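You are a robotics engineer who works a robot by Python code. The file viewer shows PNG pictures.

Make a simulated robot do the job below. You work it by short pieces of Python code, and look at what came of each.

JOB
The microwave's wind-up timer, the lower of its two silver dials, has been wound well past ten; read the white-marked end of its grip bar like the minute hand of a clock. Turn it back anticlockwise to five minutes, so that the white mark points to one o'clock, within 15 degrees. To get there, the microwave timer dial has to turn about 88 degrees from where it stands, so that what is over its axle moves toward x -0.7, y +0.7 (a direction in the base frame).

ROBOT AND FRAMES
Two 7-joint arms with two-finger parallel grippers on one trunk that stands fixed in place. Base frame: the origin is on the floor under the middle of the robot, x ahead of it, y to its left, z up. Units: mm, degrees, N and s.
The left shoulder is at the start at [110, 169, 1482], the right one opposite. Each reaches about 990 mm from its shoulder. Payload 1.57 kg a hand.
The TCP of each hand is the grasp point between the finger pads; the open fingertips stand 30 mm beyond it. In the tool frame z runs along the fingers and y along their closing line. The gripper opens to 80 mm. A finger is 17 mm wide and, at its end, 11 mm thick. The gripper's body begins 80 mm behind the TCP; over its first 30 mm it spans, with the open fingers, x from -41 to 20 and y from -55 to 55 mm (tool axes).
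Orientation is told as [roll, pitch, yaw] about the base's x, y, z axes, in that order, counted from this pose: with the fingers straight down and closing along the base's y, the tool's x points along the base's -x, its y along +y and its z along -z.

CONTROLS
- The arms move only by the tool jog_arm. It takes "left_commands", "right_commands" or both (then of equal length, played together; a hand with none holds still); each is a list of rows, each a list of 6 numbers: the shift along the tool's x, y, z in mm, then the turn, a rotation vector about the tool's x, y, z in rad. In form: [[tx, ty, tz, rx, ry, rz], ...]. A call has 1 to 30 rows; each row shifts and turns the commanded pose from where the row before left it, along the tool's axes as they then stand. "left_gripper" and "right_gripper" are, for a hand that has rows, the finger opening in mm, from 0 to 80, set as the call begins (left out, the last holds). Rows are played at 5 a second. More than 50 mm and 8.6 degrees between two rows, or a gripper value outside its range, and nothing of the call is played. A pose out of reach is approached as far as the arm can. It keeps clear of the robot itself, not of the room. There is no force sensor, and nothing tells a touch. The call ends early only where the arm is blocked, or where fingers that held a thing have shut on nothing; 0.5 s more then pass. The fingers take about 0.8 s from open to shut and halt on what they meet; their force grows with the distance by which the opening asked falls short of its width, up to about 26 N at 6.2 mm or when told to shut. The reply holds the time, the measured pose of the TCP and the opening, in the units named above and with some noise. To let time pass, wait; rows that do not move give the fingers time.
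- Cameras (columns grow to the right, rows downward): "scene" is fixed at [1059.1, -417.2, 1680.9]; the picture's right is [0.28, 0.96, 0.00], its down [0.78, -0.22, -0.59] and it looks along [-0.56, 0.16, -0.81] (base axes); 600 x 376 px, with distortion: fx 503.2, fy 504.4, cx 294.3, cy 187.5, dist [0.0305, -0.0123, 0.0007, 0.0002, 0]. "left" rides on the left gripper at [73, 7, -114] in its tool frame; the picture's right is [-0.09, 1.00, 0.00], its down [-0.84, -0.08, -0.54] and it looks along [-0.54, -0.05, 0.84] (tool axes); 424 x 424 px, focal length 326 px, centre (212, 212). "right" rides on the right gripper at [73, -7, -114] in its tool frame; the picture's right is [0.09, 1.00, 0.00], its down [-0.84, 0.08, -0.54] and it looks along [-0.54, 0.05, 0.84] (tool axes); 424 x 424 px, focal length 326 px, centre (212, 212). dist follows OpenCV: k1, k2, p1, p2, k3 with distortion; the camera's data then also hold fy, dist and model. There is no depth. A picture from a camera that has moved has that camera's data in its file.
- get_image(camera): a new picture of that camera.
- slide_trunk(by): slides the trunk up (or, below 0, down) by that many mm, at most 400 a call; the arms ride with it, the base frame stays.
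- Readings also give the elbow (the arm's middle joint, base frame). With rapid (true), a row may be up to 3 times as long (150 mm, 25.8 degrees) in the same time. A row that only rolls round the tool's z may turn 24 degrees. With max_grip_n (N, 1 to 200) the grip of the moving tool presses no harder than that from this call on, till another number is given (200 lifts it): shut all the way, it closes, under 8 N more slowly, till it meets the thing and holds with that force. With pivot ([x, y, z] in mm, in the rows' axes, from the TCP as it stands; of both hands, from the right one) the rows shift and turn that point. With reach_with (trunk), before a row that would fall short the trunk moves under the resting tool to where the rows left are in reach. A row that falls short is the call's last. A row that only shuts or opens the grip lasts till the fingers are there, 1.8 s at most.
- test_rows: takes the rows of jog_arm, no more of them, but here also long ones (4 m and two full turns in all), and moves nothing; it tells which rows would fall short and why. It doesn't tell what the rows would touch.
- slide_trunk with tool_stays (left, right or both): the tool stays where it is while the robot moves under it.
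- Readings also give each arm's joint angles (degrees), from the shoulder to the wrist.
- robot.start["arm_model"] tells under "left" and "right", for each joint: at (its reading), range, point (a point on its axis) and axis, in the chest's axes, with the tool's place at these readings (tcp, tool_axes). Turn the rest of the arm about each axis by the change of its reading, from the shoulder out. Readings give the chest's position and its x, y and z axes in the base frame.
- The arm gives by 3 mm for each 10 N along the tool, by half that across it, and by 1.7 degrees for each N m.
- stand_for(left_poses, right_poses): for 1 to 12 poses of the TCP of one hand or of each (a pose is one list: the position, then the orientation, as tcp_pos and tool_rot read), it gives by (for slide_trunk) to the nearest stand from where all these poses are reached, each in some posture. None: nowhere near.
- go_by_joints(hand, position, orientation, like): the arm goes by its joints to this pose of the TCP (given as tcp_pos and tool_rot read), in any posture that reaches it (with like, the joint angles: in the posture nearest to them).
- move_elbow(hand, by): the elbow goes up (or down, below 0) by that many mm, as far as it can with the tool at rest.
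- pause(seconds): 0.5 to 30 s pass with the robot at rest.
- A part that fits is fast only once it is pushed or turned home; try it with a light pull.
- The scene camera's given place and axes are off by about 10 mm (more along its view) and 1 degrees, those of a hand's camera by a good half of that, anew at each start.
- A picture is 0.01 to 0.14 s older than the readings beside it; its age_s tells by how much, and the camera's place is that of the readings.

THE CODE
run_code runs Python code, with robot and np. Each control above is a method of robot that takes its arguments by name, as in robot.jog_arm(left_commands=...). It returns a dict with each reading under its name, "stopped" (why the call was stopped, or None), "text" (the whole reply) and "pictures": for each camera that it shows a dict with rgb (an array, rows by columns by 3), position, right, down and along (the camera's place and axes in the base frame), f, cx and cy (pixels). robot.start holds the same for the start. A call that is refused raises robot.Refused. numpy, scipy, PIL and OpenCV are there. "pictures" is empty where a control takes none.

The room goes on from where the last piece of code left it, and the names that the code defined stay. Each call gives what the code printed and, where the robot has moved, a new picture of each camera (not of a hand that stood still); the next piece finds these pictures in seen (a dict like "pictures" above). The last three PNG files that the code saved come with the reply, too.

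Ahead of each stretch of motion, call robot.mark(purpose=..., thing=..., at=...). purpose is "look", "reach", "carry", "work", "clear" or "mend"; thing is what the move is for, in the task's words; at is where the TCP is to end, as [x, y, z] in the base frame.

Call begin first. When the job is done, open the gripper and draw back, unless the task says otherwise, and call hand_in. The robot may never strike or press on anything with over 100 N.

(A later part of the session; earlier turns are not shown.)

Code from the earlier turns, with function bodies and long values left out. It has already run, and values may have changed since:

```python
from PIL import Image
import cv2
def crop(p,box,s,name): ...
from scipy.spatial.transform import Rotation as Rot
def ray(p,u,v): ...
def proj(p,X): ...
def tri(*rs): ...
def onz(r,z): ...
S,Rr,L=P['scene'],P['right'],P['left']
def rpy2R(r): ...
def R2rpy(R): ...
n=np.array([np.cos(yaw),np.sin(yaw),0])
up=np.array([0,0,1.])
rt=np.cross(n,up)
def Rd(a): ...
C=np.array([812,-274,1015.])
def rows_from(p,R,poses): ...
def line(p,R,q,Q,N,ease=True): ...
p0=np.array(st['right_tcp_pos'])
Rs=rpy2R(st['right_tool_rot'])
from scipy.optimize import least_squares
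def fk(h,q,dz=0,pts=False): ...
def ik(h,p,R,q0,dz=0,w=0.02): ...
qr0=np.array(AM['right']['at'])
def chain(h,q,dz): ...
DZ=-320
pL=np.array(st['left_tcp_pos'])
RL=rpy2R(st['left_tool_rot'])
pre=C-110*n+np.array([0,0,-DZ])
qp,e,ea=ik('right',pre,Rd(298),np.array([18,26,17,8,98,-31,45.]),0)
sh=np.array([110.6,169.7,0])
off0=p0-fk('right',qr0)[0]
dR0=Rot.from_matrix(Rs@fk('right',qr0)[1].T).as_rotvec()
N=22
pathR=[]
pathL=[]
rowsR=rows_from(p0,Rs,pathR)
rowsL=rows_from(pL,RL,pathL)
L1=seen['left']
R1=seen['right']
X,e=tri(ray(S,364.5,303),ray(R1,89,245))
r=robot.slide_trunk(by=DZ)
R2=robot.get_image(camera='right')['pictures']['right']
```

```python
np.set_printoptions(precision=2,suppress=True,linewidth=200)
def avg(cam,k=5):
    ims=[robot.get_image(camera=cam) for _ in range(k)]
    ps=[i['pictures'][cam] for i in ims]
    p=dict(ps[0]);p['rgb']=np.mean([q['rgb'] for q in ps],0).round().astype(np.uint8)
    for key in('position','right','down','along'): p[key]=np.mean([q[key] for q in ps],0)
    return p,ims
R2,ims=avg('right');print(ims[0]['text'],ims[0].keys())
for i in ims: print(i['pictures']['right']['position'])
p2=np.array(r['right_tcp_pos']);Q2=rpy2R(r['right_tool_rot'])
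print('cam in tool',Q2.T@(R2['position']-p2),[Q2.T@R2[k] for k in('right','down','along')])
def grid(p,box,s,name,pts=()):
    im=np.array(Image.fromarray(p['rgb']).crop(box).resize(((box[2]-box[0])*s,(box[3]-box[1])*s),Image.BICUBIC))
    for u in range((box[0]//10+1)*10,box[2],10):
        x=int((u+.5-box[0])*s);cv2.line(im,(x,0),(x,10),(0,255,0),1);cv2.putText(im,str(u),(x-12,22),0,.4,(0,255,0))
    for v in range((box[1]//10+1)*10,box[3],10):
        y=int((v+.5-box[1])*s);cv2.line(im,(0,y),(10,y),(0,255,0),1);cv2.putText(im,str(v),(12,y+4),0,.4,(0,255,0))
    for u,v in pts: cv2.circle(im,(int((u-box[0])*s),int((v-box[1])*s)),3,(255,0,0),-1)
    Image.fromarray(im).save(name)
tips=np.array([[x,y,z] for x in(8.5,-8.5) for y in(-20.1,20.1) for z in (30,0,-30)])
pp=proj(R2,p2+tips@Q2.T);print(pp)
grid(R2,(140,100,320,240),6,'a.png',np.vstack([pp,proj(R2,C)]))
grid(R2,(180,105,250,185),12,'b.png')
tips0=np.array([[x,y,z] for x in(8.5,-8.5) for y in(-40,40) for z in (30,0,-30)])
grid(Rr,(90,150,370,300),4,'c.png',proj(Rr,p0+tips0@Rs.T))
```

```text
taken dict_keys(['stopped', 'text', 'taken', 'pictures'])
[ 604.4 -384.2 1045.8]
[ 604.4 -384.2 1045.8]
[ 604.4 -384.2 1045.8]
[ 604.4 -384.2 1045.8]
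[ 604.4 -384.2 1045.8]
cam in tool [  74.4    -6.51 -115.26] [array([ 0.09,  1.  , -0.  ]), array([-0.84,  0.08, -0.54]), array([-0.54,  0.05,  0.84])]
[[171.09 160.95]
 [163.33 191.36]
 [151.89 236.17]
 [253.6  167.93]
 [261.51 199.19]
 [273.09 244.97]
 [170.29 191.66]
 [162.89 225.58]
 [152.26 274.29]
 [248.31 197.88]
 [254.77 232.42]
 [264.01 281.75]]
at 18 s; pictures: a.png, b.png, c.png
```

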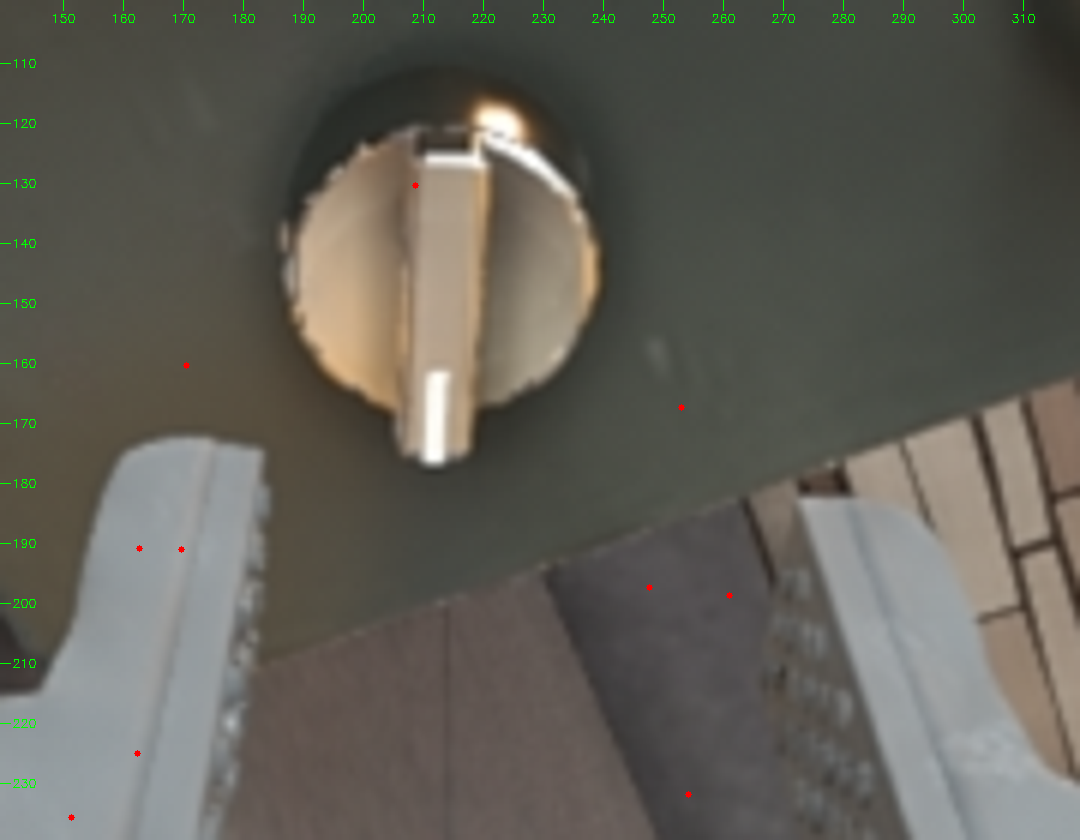

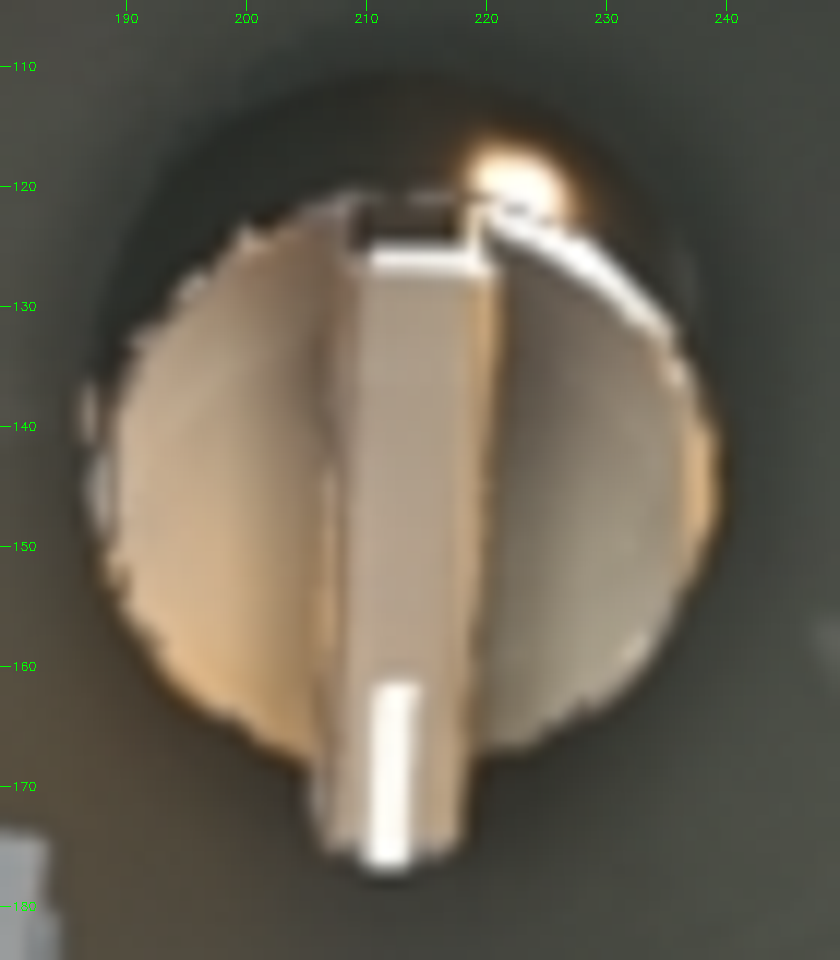

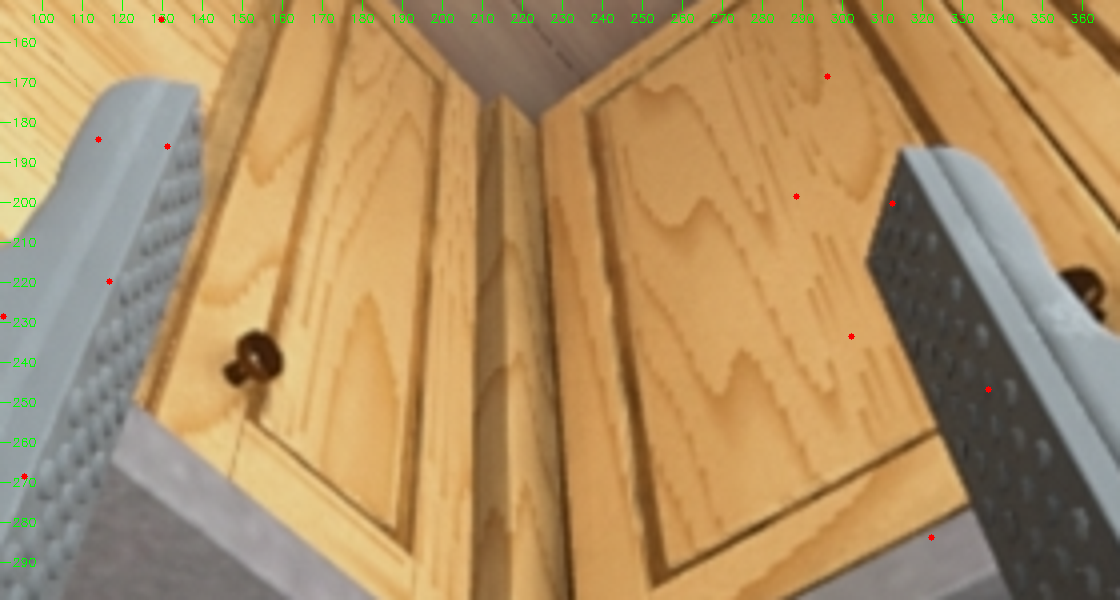

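```python
L2=seen['left'];S2=seen['scene']
def M(p): 
    A=np.stack([p['right'],p['down'],p['along']],1);return Rot.from_matrix(A).as_matrix()
def cray(p,u,v): return M(p).T@ray(p,u,v)[1]
lsd=cv2.createLineSegmentDetector()
def segs(p,minl=30):
    g=cv2.cvtColor(p['rgb'],cv2.COLOR_RGB2GRAY);l=lsd.detect(g)[0].reshape(-1,4)+0.5
    ln=np.hypot(l[:,0]-l[:,2],l[:,1]-l[:,3]);l=l[ln>minl]
    return np.array([cray(p,*s[:2]) for s in l]),np.array([cray(p,*s[2:]) for s in l]),l
views={'r':[Rr,R1,R2],'l':[L,L1,L2],'s':[S]}
SG={k:[segs(p) for p in v] for k,v in views.items()}
def lres(x):
    o=[]
    y=np.radians(x[9]);D=np.array([[np.cos(y),np.sin(y),0],[np.sin(y),-np.cos(y),0],[0,0,1]])
    for j,k in enumerate('rls'):
        for p,(a,b,l) in zip(views[k],SG[k]):
            W=M(p)@Rot.from_rotvec(np.radians(x[3*j:3*j+3])).as_matrix()
            A=a@W.T;B=b@W.T;m=(A+B)/2
            nn=np.cross(m[:,None],D[None]);nn/=np.linalg.norm(nn,axis=2,keepdims=True)
            e=(nn*A[:,None]).sum(2)*p['f']
            o.append(e[np.arange(len(e)),np.abs(e).argmin(1)])
    return np.concatenate(o)
x=np.r_[np.zeros(9),45.2]
for fs in(.6,.3,.15):
    s_=least_squares(lres,x,loss='arctan',f_scale=fs);x=s_.x;print(x,(np.abs(s_.fun)<.3).sum(),len(s_.fun))
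xrot=x
grid(Rr,(105,160,155,220),14,'a.png');grid(Rr,(295,175,345,235),14,'b.png')
a=Image.open('a.png');b=Image.open('b.png');c=Image.new('RGB',(1400,840));c.paste(a,(0,0));c.paste(b,(700,0));c.save('a.png')
S2,_=avg('scene')
grid(S2,(255,235,385,345),9,'b.png')
```

```text
[ 0.06  0.05 -0.4  -0.31  0.13 -0.32 -0.14 -0.34  0.08 45.07] 527 722
[ 0.13  0.02 -0.42 -0.31  0.12 -0.32 -0.06 -0.29  0.1  45.05] 523 722
[ 0.14 -0.01 -0.4  -0.36  0.06 -0.27 -0.19 -0.1   0.18 44.95] 521 722
at 20 s; pictures: a.png, b.png
```

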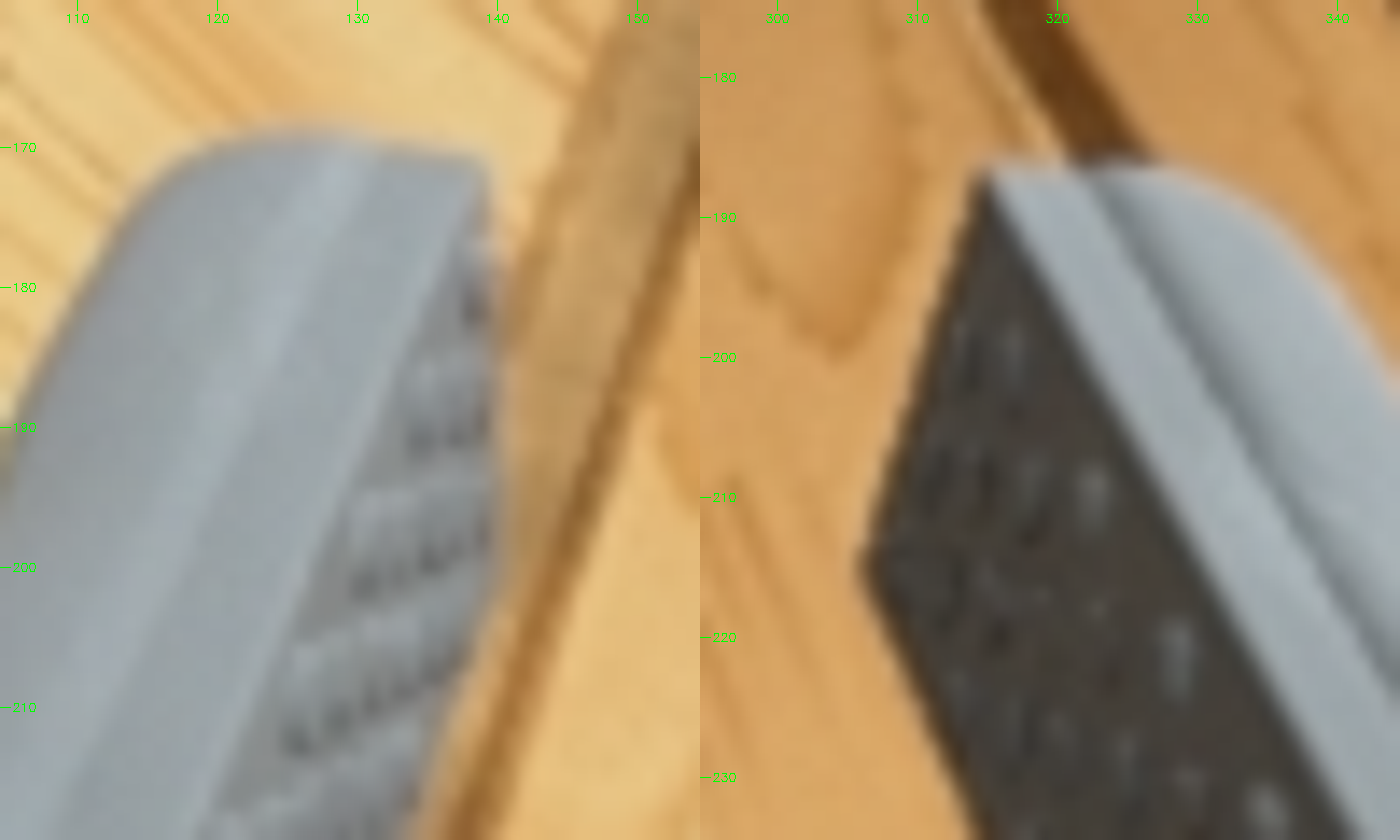

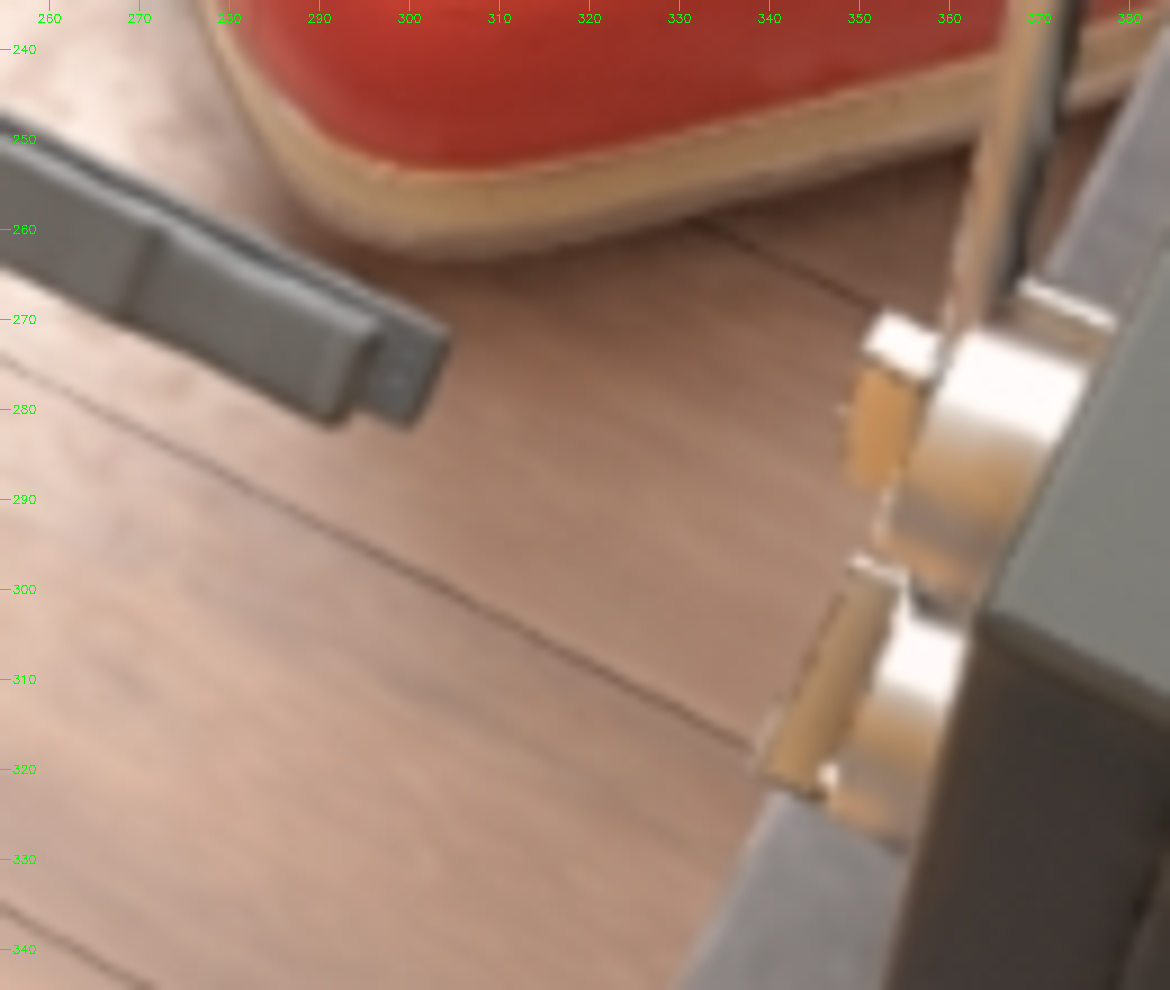

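```python
yaw=np.radians(45.05)
n=np.array([np.cos(yaw),np.sin(yaw),0]);rt=np.cross(n,up)
def corr(p,c):
    q=dict(p);m=M(p);W=m@Rot.from_rotvec(np.radians(c[:3])).as_matrix()
    q['position']=np.array(p['position'])+m@c[3:6];q['right'],q['down'],q['along']=W.T;return q
p1=np.array([732.4,-351.7,1334.7]);Q1=rpy2R([90.1,28,-44.8])
print('cam in tool',Rs.T@(Rr['position']-p0),Q1.T@(R1['position']-p1),Q2.T@(R2['position']-p2))
def bar(x):
    Cc=x[18:21];Q=Rd(x[21]);return lambda a,b,c: Cc+Q@np.array([a*x[22],b*4.2,c])
def res(x):
    cr_,cl_,cs_=x[:6],x[6:12],x[12:18];b=bar(x);g=x[23];o=[]
    def ob(p,c,X,uv,s): o.append((proj(corr(p,c),X)[0]-np.array(uv))/s)
    for t,uv in(((8.5,-39.9-g,30),(139.8,171.2)),((-8.5,-39.9-g,30),(140.5,202)),((8.5,39.9+g,30),(315,186.8)),((-8.5,39.9+g,30),(306.2,215.5))): ob(Rr,cr_,p0+x[24:27]+Rs@t,uv,.5)
    pp2=p2+x[27:30]
    for t,uv in(((8.5,-20.1-g,30),(183.8,175)),((8.5,20.1+g,30),(273.3,182.9))): ob(R2,cr_,pp2+Q2@t,uv,.5)
    for t,uv in(((8.5,-20.1-g,30),(305.3,272.2)),((-8.5,-20.1-g,30),(300.5,283.2)),((-8.5,20.1+g,30),(292.5,283))): ob(S2,cs_,pp2+Q2@t,uv,.6)
    ob(S,cs_,p0+Rs@[0,-44,30],(75.5,98),1.5);ob(S,cs_,p0+Rs@[0,44,30],(140,86),1.5)
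    ob(S,cs_,pL+RL@[0,-44,30],(456,110.5),1.5);ob(S,cs_,pL+RL@[0,44,30],(518,96),1.5)
    ob(R2,cr_,b(-1,0,0),(212.3,176.3),.5);ob(R2,cr_,b(1,0,0),(215.2,126.0),.5)
    ob(S2,cs_,b(-1,1,0),(339.3,320),.7);ob(S2,cs_,b(1,1,0),(349.5,297.2),.7)
    ob(Rr,cr_,b(-1,0,0),(345.6,342),.8)
    ob(L1,cl_,b(-1,0,0),(165.3,268.7),.8);ob(L1,cl_,b(1,0,0),(179.5,260.5),1)
    H=x[30:33]
    ob(S,cs_,H,(376.6,213.3),.7);ob(L,cl_,H,(11.7,240.2),.7);ob(L1,cl_,H,(206.6,304),.7)
    K=x[33:36]
    ob(S,cs_,K,(347,372.5),1.5);ob(Rr,cr_,K,(323.6,325.4),1)
    for j in range(3):
        o.append((x[6*j:6*j+3]-xrot[3*j:3*j+3])/(.15,.2,.35)[j]);o.append(x[6*j+3:6*j+6]/(6,6,12)[j])
    o.append(x[24:30]/.8);o.append([(g-.5)/.5])
    return np.concatenate(o)
x0=np.r_[np.zeros(18),C,298,18,.5,np.zeros(6),745,-218,1133,878,-287,937]
s_=least_squares(res,x0,loss='soft_l1');xb=s_.x
print(s_.fun);print(xb)
print('sd',np.sqrt(np.diag(np.linalg.inv(s_.jac.T@s_.jac)))[18:23])
C1=xb[18:21];print('C1',C1,'in tool',Q2.T@(C1-p2-xb[27:30]),'angle',xb[21]-180)
cR=xb[:6]
def onn(r_,d): o,v=r_;return o+v*(d-o@n)/(v@n)
R2c=corr(R2,cR)
for hgt in(8,10,12,14):
    print(hgt,proj(R2c,np.array([C1+hgt*n+Rd(xb[21])@[a,b,0] for a,b in((18.5,0),(0,18.5),(0,-18.5),(-18.5,0))])).ravel())
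Sc=corr(S2,xb[12:18]);print([proj(Sc,bar(xb)(-1,1,h))[0] for h in(0,8,10,12)],[proj(Sc,bar(xb)(1,1,h))[0] for h in(0,8,10,12)])
```

```text
cam in tool [  72.2   -7.6 -114. ] [  72.08   -5.62 -114.97] [  74.4    -6.51 -115.26]
[ 0.33 -0.79  0.35  0.33 -0.02 -0.72 -0.56  1.19 -0.48 -0.13  0.33  0.03 -0.41  0.85 -0.38  0.05  1.61  0.56  0.72 -0.84 -0.15 -0.95 -0.16 -0.56 -1.25  0.02  0.02 -0.02 -0.22  0.24 -0.97  0.63  0.51
 -2.03  0.65  0.7   0.61 -0.7  -0.55  1.57  0.19 -0.07 -0.15  0.81  0.04 -1.14  0.27 -0.19 -0.27  0.01 -1.24  0.24  0.28 -1.17 -1.26  0.39  0.15 -0.12 -0.81 -0.86  0.66  0.52 -0.38 -0.62  0.28 -0.2
 -0.2  -0.46  0.33 -0.61  1.28 -0.55 -0.2   1.    1.92]
[  -0.04    0.02   -0.36   -7.02   -7.59    2.31   -0.33    0.04   -0.43   -5.15    3.98    3.11   -0.32   -0.32    0.27   -2.35   -2.38   -5.52  812.99 -280.13 1008.45  295.25   18.69    1.46
    0.27   -0.49    1.03   -0.44   -0.16    0.8   749.68 -223.72 1135.87  877.15 -292.25  927.52]
sd [1.26 0.79 0.79 0.77 0.32]
C1 [ 812.99 -280.13 1008.45] in tool [ -9.97  -5.25 105.85] angle 115.24530714645937
8 [215.01 122.72 239.14 149.26 187.99 146.83 212.34 171.31]
10 [214.99 121.84 238.96 148.23 188.16 145.8  212.34 170.17]
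12 [214.98 120.97 238.77 147.21 188.34 144.8  212.34 169.04]
14 [214.96 120.11 238.59 146.2  188.51 143.81 212.35 167.92]
[array([338.62, 320.44]), array([343.8 , 323.14]), array([345.1 , 323.81]), array([346.4 , 324.49])] [array([349.86, 295.78]), array([355.04, 298.37]), array([356.34, 299.02]), array([357.64, 299.68])]
at 20 s; pictures: none, as the robot has not moved
```

```python
pc=p2+xb[27:30];A0=296.0
tg=C1-42*n
path=line(pc,Q2,tg,Rd(A0),6)
full=path+[(C1-20*n,Rd(A0)),(C1-20*n,Rd(A0-44)),(C1-20*n,Rd(A0-90)),(C1-100*n,Rd(A0-90))]
t=robot.test_rows(right_commands=rows_from(pc,Q2,full))['text'];print(t)
if 'every row' in t:
    robot.mark(purpose='reach',thing='microwave timer dial',at=tg.tolist())
    r=robot.jog_arm(right_commands=rows_from(pc,Q2,path));print(r['text'])
    R3,_=avg('right',3);S3,_=avg('scene',3)
    p3=np.array(r['right_tcp_pos']);Q3=rpy2R(r['right_tool_rot'])
    b=bar(xb)
    grid(R3,(170,120,290,220),9,'a.png',proj(corr(R3,cR),np.array([b(1,0,0),b(-1,0,0),b(0,0,0),b(0,0,11)])))
    grid(S3,(300,265,380,335),12,'b.png')
```

```text
every row is in reach
time: 24.0
left_tcp_pos: [576.7, -198.4, 915.6]
left_tool_rot: [0.0, 0.2, 0.0]
left_finger_gap: 79.9
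left_joint angles: [-16.7, 37.3, -13.7, 1.6, 10.9, -38.5, 47.0]
left_elbow: [441.8, -53.3, 1143.3]
right_tcp_pos: [782.6, -310.8, 1008.5]
right_tool_rot: [89.9, 26.2, -44.8]
right_finger_gap: 40.2
right_joint angles: [-0.9, 32.0, 26.0, -1.6, 84.9, -31.9, 23.3]
right_elbow: [447.2, -371.6, 1020.2]
right joints allow a turn about the tool's z of: [160.0, -210.0]
trunk travel left (down, up): [-476.0, 414.0]
chest position: [3.3, -1.2, 1077.3]
chest axes: [[1.0, 0.0001, -0.0034], [-0.0001, 1.0, 0.0014], [0.0034, -0.0014, 1.0]]
at 25 s; pictures: scene, right, a.png, b.png
```

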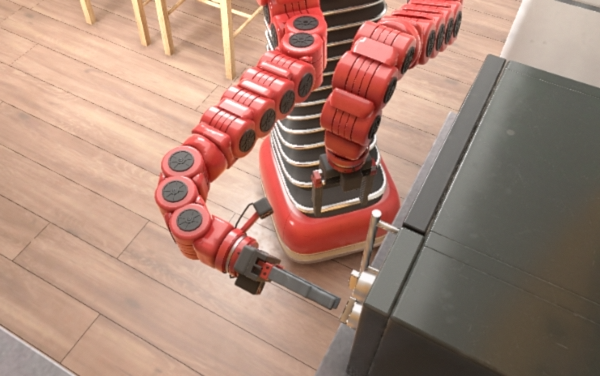

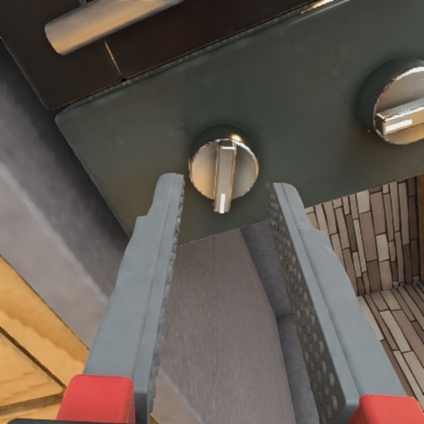

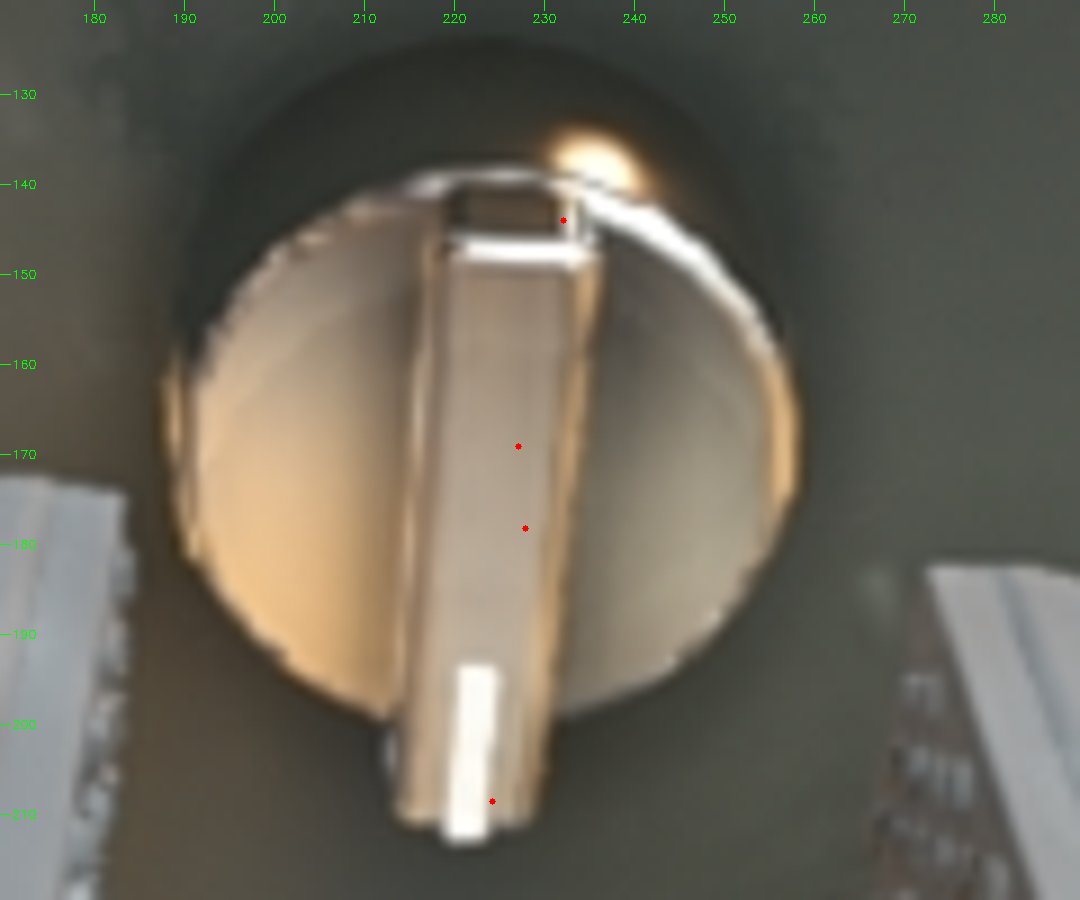

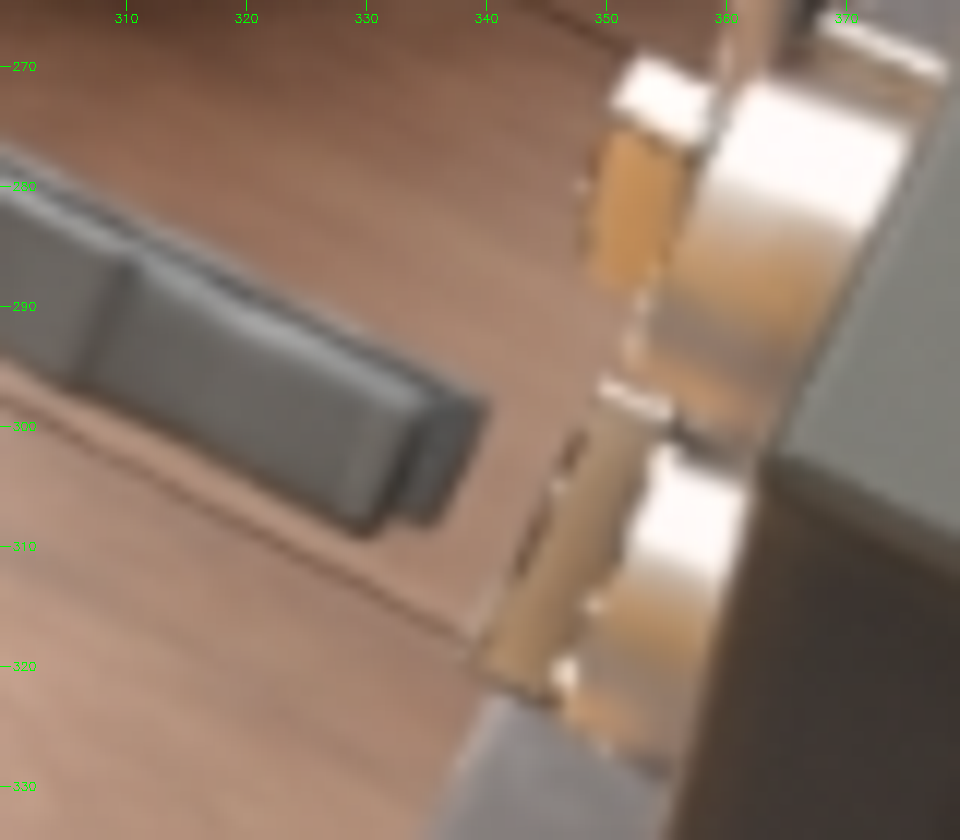

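```python
Mt=Rot.from_matrix([Rs.T@M(Rr),Q1.T@M(R1),Q2.T@M(R2),Q3.T@M(R3)]).mean().as_matrix()
nom=dict(f=325.6,cx=212.,cy=212.,position=np.array([73,-6.8,-114.4]),right=Mt[:,0],down=Mt[:,1],along=Mt[:,2])
rim3=np.array([(187.8,165),(258.5,168),(225,138.2),(212,199.5),(234,199.3),(198.5,148.8),(250,149),(197,192),(250,188.5)])+.5
rim2=np.array([(186.6,143),(239.3,145),(214,120.4),(205,167.5),(221,167.3),(194.5,128.3),(232.5,128.2),(194,162.3),(233,160.3)])+.5
def res2(x):
    cam=corr(nom,x[:6]);c3=x[6:9];ang,hl,h,rad,g=x[9:14];o=[]
    def ob(X,uv,s): o.append((proj(cam,np.array(X,float))[0]-np.array(uv))/s)
    for t,uv in(((8.5,-39.9-g,30),(139.8,171.2)),((-8.5,-39.9-g,30),(140.5,202)),((8.5,39.9+g,30),(315,186.8)),((-8.5,39.9+g,30),(306.2,215.5)),((8.5,-20.1-g,30),(183.8,175)),((8.5,20.1+g,30),(273.3,182.9))): ob(t,uv,.5)
    d=np.array([np.cos(np.radians(ang)),np.sin(np.radians(ang)),0])
    ob(c3+hl*d,(227.8,147.3),.5);ob(c3-hl*d,(221.7,212.0),.5)
    T=lambda X: Q2.T@(p3+Q3@X-p2)+x[14:17]
    ob(T(c3+hl*d),(215.2,126),.5);ob(T(c3-hl*d),(212.3,176.3),.5)
    for rim,cc in((rim3,c3+[0,0,h]),(rim2,T(c3+[0,0,h]))):
        o.append([(np.linalg.norm(onz(ray(cam,*uv),cc[2])-cc)-rad)/.4 for uv in rim])
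    o+= [(x[:3]-xrot[:3])/.2,x[3:6]/6,x[14:17]/1.0,[(g-.5)/.5]]
    return np.concatenate(o)
s_=least_squares(res2,np.r_[cR,0,0,43,0,18,11,19,.5,0,0,0]);x2=s_.x
print(s_.fun);print(x2);print(np.sqrt(np.diag(np.linalg.inv(s_.jac.T@s_.jac))))
camT=corr(nom,x2[:6])
def clock(v): return np.degrees(np.arctan2(v@rt,v@up))%360
print('tool x clock',clock(Q3[:,0]),'mark',clock(Q3[:,0])+x2[9]-180)
z=x2[8]
for a_,b_ in(((217,150),(213.8,205)),((236.3,150),(229.8,205))):
    v=onz(ray(camT,*b_),z)-onz(ray(camT,*a_),z);print(clock(Q3@v))
```

```text
[ 0.55 -0.68  0.66  1.09 -0.05 -0.91 -0.67  1.68 -0.96 -0.62  0.41 -0.45  0.05  0.11 -1.    0.19 -0.89 -0.13  0.44 -0.27  1.45  0.69 -0.15 -0.37 -0.32 -0.84  0.06  1.2  -0.81  0.99  0.7  -0.73 -1.
 -1.33 -1.07  0.15  1.27  0.11 -0.17  0.13  0.4  -1.18 -1.32  0.9  -0.99  0.64 -0.32  0.96]
[ 0.11  0.01 -0.32 -7.07 -7.95  5.42  3.29 -1.24 36.81 -1.52 17.77 10.87 17.98  0.98 -0.99  0.64 -0.32]
[0.19 0.19 0.12 0.54 0.54 1.12 2.41 0.46 4.73 0.47 0.55 0.55 0.53 0.26 0.48 0.36 0.98]
tool x clock 296.200077783024 mark 114.67562272786682
113.29607902563127
114.70242874675228
at 25 s; pictures: none, as the robot has not moved
```

```python
Sc=corr(S3,xb[12:18])
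def ony(uv,y):
    o,v=ray(Sc,*uv);o=Q3.T@(o-p3);v=Q3.T@v;return o+v*(y-o[1])/v[1]
tp=[ony((340.7,299),-20.6),ony((336.4,308.9),-20.6),ony((331.3,309.8),20.6),ony((336.2,299),20.6)]
bf=[ony((339.3,320),4.2),ony((349.6,297.2),4.2)];bb=[ony((346,323.6),4.2),ony((356,299.8),4.2)]
print(np.array(tp),np.array(bf),np.array(bb))
gap=np.mean(bf,0)-np.mean(tp,0);print('gap',gap,'bar height',np.mean(bb,0)-np.mean(bf,0))
s_=least_squares(lambda x:np.r_[res2(x),(x[8]-30-gap[2])/1.],x2);x2=s_.x;print(x2)
camT=corr(nom,x2[:6])
```

```text
[[  7.55 -20.6   30.63]
 [ -7.92 -20.6   30.87]
 [ -8.74  20.6   29.75]
 [  7.36  20.6   29.76]] [[-17.67   4.2   43.69]
 [ 16.86   4.2   43.72]] [[-17.84   4.2   54.1 ]
 [ 17.6    4.2   53.25]]
gap [ 0.04  4.2  13.45] bar height [0.28 0.   9.97]
[ 0.09  0.03 -0.32 -7.09 -8.04  5.73  0.05 -0.67 43.17 -1.52 18.47 11.25 18.65  0.92 -0.7   0.33  0.33]
at 25 s; pictures: none, as the robot has not moved
```

```python
d=np.array([0,-0.7,22.0])
robot.mark(purpose='reach',thing='microwave timer dial',at=(p3+Q3@d).tolist())
rows=[[*(d*w).tolist(),0,0,float(np.radians(-1.5)*w)] for w in(.4,.4,.2)]
r=robot.jog_arm(right_commands=rows,right_gripper=22);print(r['stopped'],r['right_tcp_pos'],Q3.T@(np.array(r['right_tcp_pos'])-p3))
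if r['stopped'] is None:
    r=robot.jog_arm(right_commands=[[0]*6],right_gripper=0)
print(r['text'])
R4,_=avg('right',2);S4,_=avg('scene',2)
p4=np.array(r['right_tcp_pos']);Q4=rpy2R(r['right_tool_rot'])
grid(R4,(170,130,300,250),7,'a.png');grid(S4,(300,265,380,335),12,'b.png')
```

```text
None [797.9, -292.8, 1007.9] [ 1.37 -1.3  23.56]
time: 26.9
left_tcp_pos: [576.2, -198.5, 915.9]
left_tool_rot: [0.0, 0.1, 0.0]
left_finger_gap: 79.9
left_joint angles: [-16.7, 37.3, -13.7, 1.6, 10.9, -38.5, 47.0]
left_elbow: [438.7, -53.0, 1141.4]
right_tcp_pos: [797.6, -292.4, 1008.3]
right_tool_rot: [89.8, 24.7, -45.2]
right_finger_gap: 9.0
right_joint angles: [-2.1, 31.9, 25.1, -1.5, 85.4, -30.9, 22.2]
right_elbow: [453.7, -359.2, 1019.6]
right joints allow a turn about the tool's z of: [160.0, -210.0]
trunk travel left (down, up): [-476.0, 414.0]
chest position: [2.7, -1.1, 1077.3]
chest axes: [[1.0, 0.0, -0.0029], [0.0, 1.0, 0.0013], [0.0029, -0.0013, 1.0]]
at 27 s; pictures: scene, right, a.png, b.png
```

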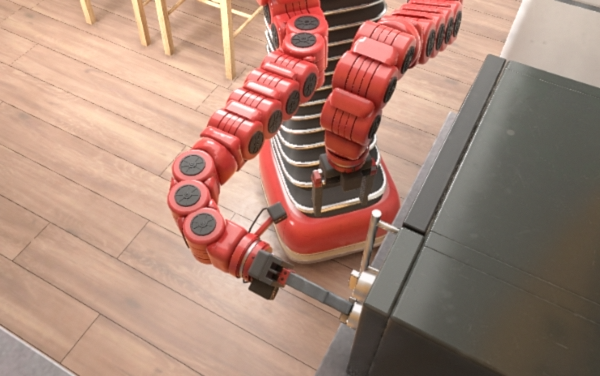

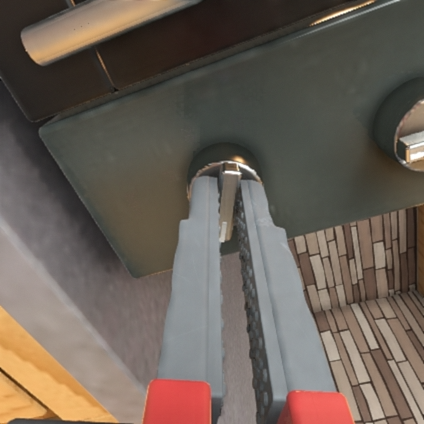

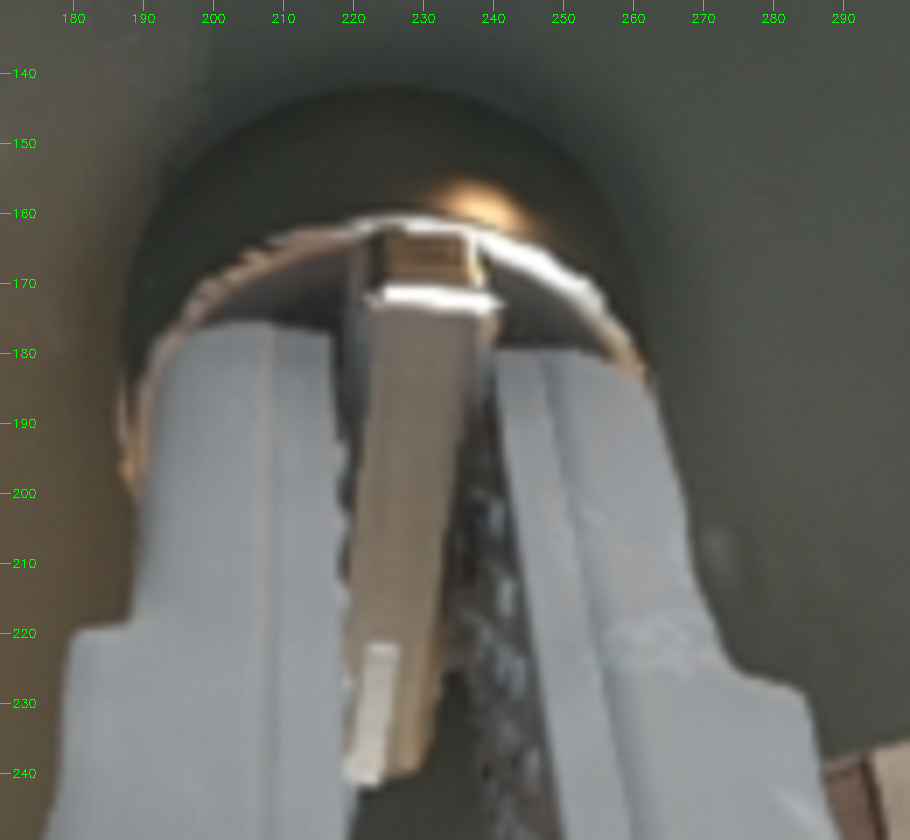

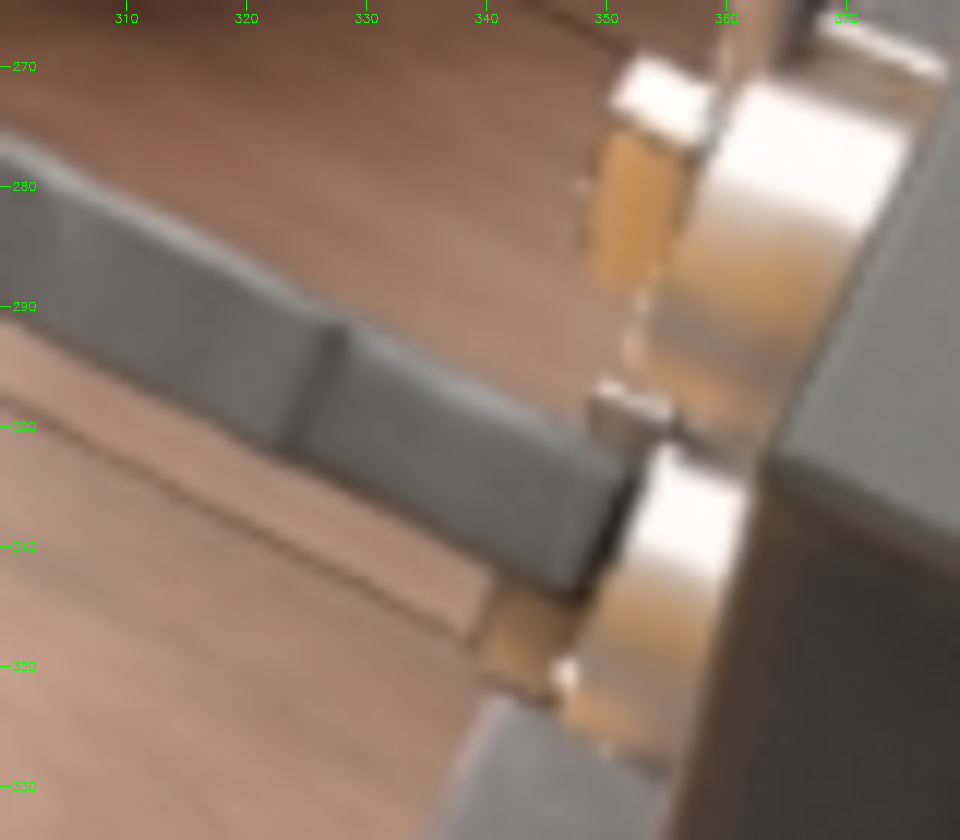

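```python
e_=onz(ray(camT,231.7,171.3),21.0);w_=onz(ray(camT,222.3,241.2),21.0);cc=(e_+w_)/2
print(cc,np.linalg.norm(e_-w_),clock(Q4@(w_-e_)))
piv=[float(np.clip(cc[0],-1.5,1.5)),0,0]
w=np.array([.5,.85]+[1]*9+[.85,.5]);w/=w.sum()
rows=[[0,0,0,0,0,float(np.radians(-86)*k)] for k in w]
robot.mark(purpose='work',thing='microwave timer dial',at=p4.tolist())
r=robot.jog_arm(right_commands=rows,pivot=piv);print(r['text'])
R5,_=avg('right',2);S5,_=avg('scene',2)
p5=np.array(r['right_tcp_pos']);Q5=rpy2R(r['right_tool_rot']);print('hand clock',clock(-Q5[:,0]))
grid(R5,(170,130,300,250),7,'a.png');grid(S5,(300,265,380,335),12,'b.png')
```

```text
[-2.27  0.03 21.  ] 37.755976434181406 114.23474072206953
time: 30.7
left_tcp_pos: [576.6, -198.8, 915.6]
left_tool_rot: [0.0, 0.2, 0.0]
left_finger_gap: 79.9
left_joint angles: [-16.9, 37.4, -13.5, 1.5, 10.9, -38.5, 47.0]
left_elbow: [438.6, -52.8, 1138.4]
right_tcp_pos: [797.9, -295.6, 1004.5]
right_tool_rot: [89.8, -61.3, -44.9]
right_finger_gap: 9.0
right_joint angles: [20.8, 25.1, 9.7, 7.9, 92.9, -27.8, -43.6]
right_elbow: [447.9, -387.2, 951.7]
right joints allow a turn about the tool's z of: [250.0, -130.0]
trunk travel left (down, up): [-476.0, 414.0]
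chest position: [4.0, -1.8, 1076.0]
chest axes: [[1.0, -0.0001, -0.0034], [0.0001, 1.0, 0.0017], [0.0034, -0.0017, 1.0]]
hand clock 28.699990810269696
at 31 s; pictures: scene, right, a.png, b.png
```

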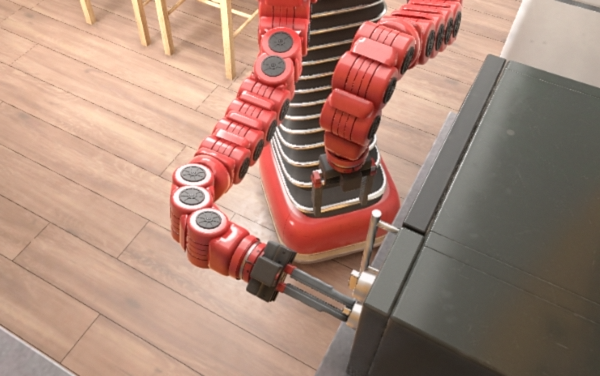

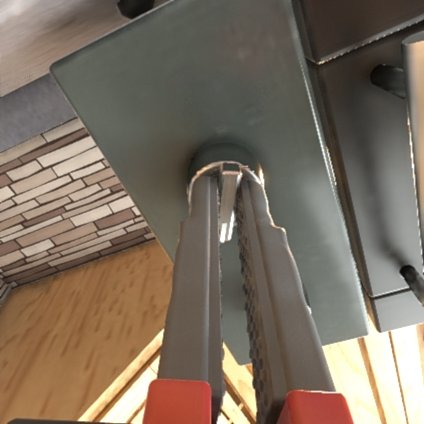

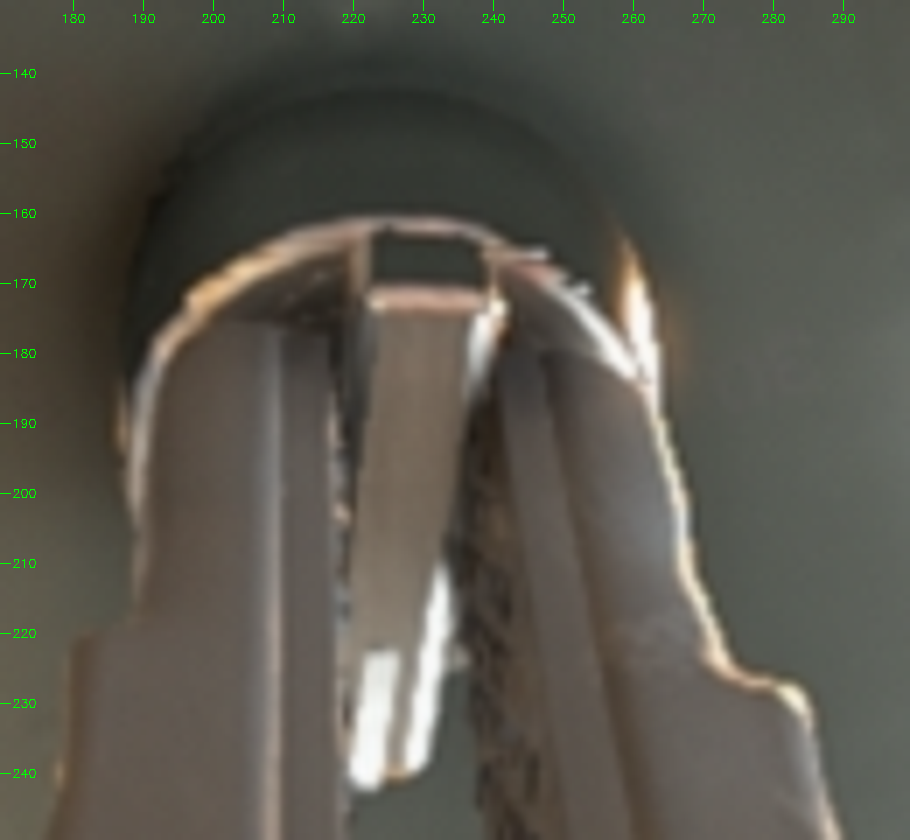

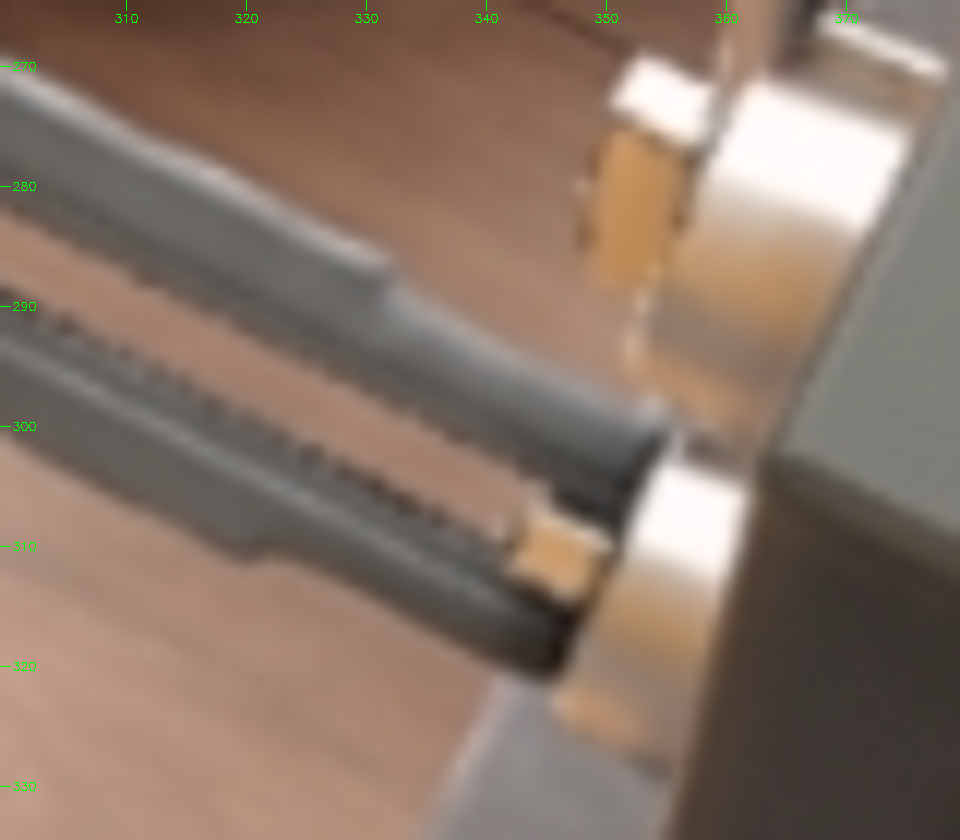

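```python
rows=[[0]*6]*3+[[0,0,-k,0,0,0] for k in(8,18,26,28,24,12)]
t=robot.test_rows(right_commands=rows)['text'];print(t)
if 'every row' in t:
    robot.mark(purpose='clear',thing='microwave timer dial',at=(p5-116*Q5[:,2]).tolist())
    r=robot.jog_arm(right_commands=rows,right_gripper=70);print(r['text'])
    R6,_=avg('right',3)
    grid(R6,(150,70,330,290),5,'a.png')
```

```text
every row is in reach
time: 36.1
left_tcp_pos: [576.5, -198.6, 916.9]
left_tool_rot: [0.0, 0.2, 0.0]
left_finger_gap: 79.9
left_joint angles: [-17.1, 37.4, -13.4, 1.5, 10.8, -38.4, 46.8]
left_elbow: [440.9, -54.9, 1142.6]
right_tcp_pos: [714.9, -375.2, 1006.4]
right_tool_rot: [89.8, -61.4, -45.1]
right_finger_gap: 70.1
right_joint angles: [27.5, 23.4, 14.0, 10.0, 101.8, -31.6, -39.3]
right_elbow: [387.6, -449.6, 933.7]
right joints allow a turn about the tool's z of: [250.0, -130.0]
trunk travel left (down, up): [-476.0, 414.0]
chest position: [3.5, -1.9, 1076.0]
chest axes: [[1.0, 0.0001, -0.003], [-0.0001, 1.0, 0.0018], [0.003, -0.0018, 1.0]]
at 36 s; pictures: scene, right, a.png
```

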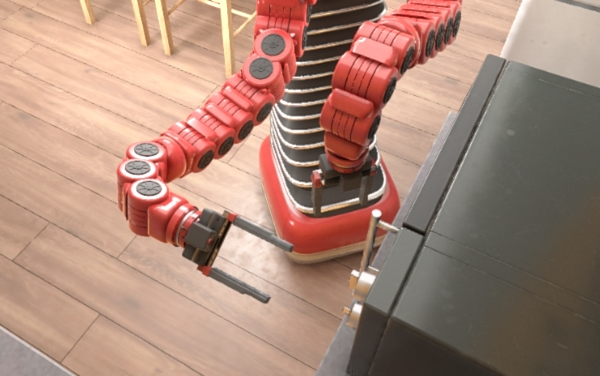

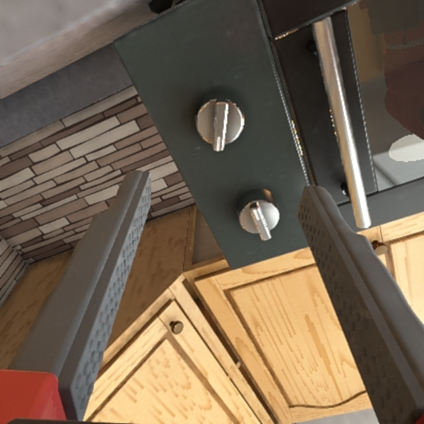

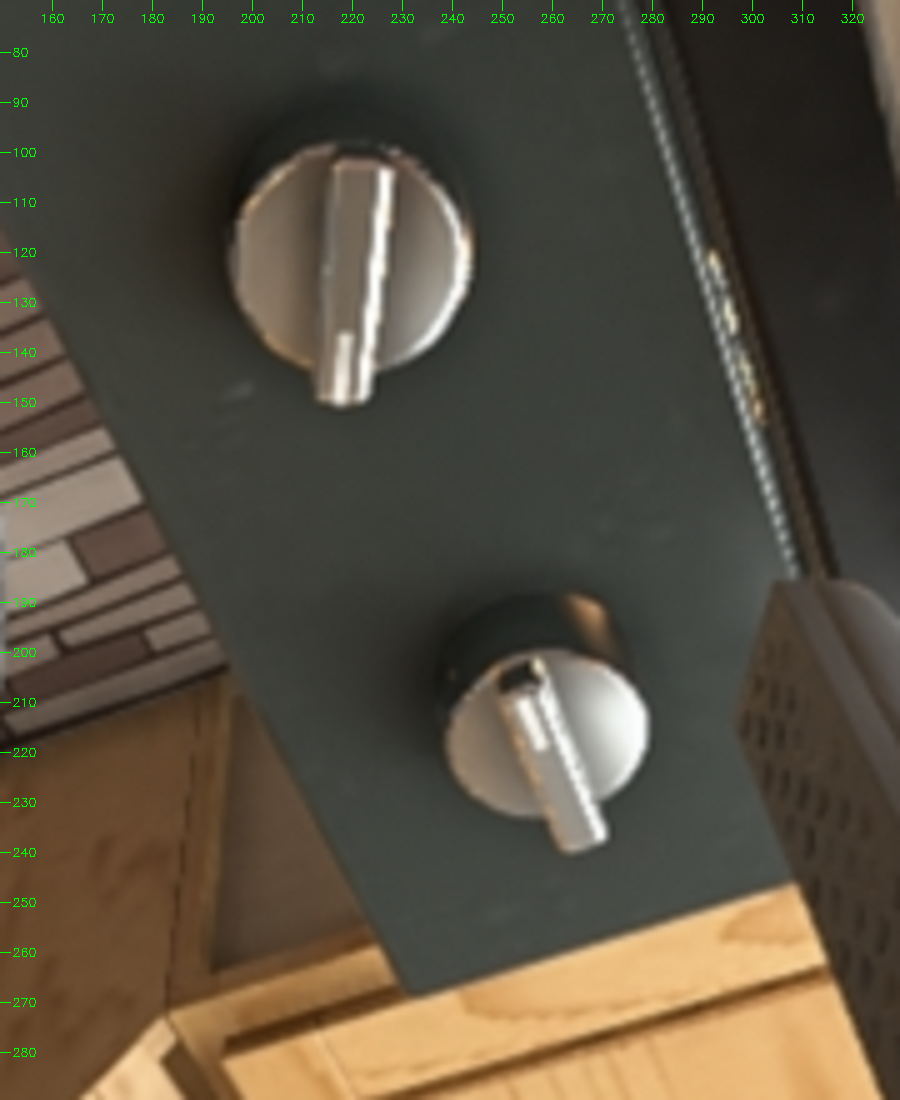

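```python
R7,_=avg('right',3)
dn=C1@n
c6=corr(R6,x2[:6])
e_=onn(ray(c6,222.8,102),dn);w_=onn(ray(c6,218.4,151),dn);print('mark angle',clock(w_-e_))
def rect(p):
    c=corr(p,x2[:6]);a,b_=np.meshgrid(np.arange(-60,60,.25),np.arange(130,-50,-.25))
    X=C1+a.reshape(-1,1)*rt+b_.reshape(-1,1)*up
    uv=(proj(c,X)-.5).astype(np.float32).reshape(*a.shape,2)
    return cv2.remap(p['rgb'],uv[...,0],uv[...,1],cv2.INTER_CUBIC)
Image.fromarray(np.hstack([rect(R2),rect(R7)])).save('a.png')
```

```text
mark angle 27.424755279720788
at 39 s; pictures: a.png
```

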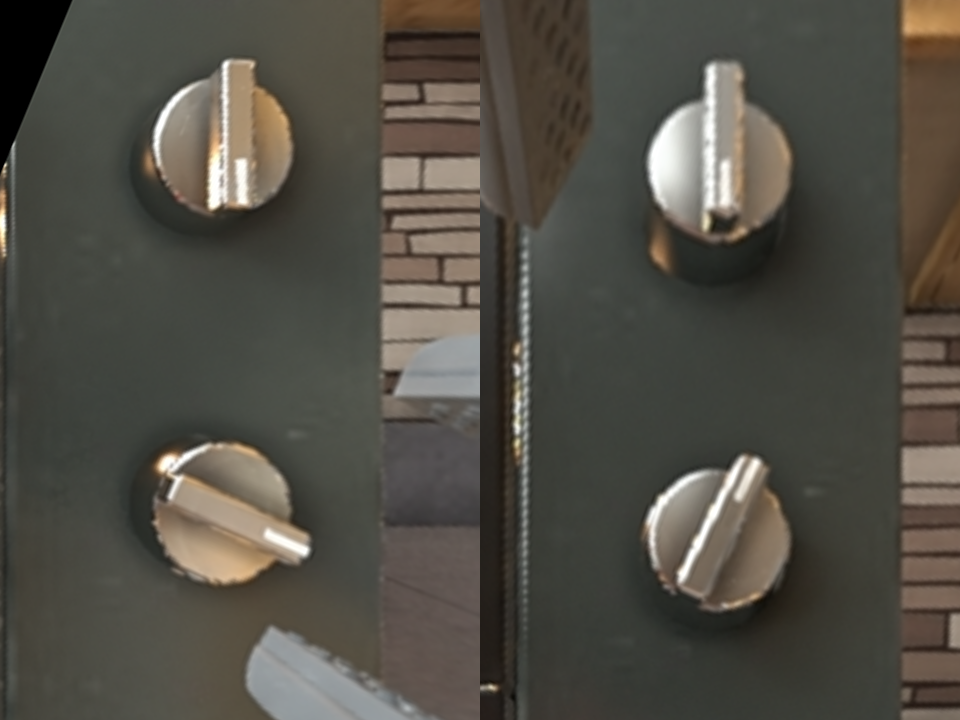

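Request:
hand_in()

```text
Handed in.
```

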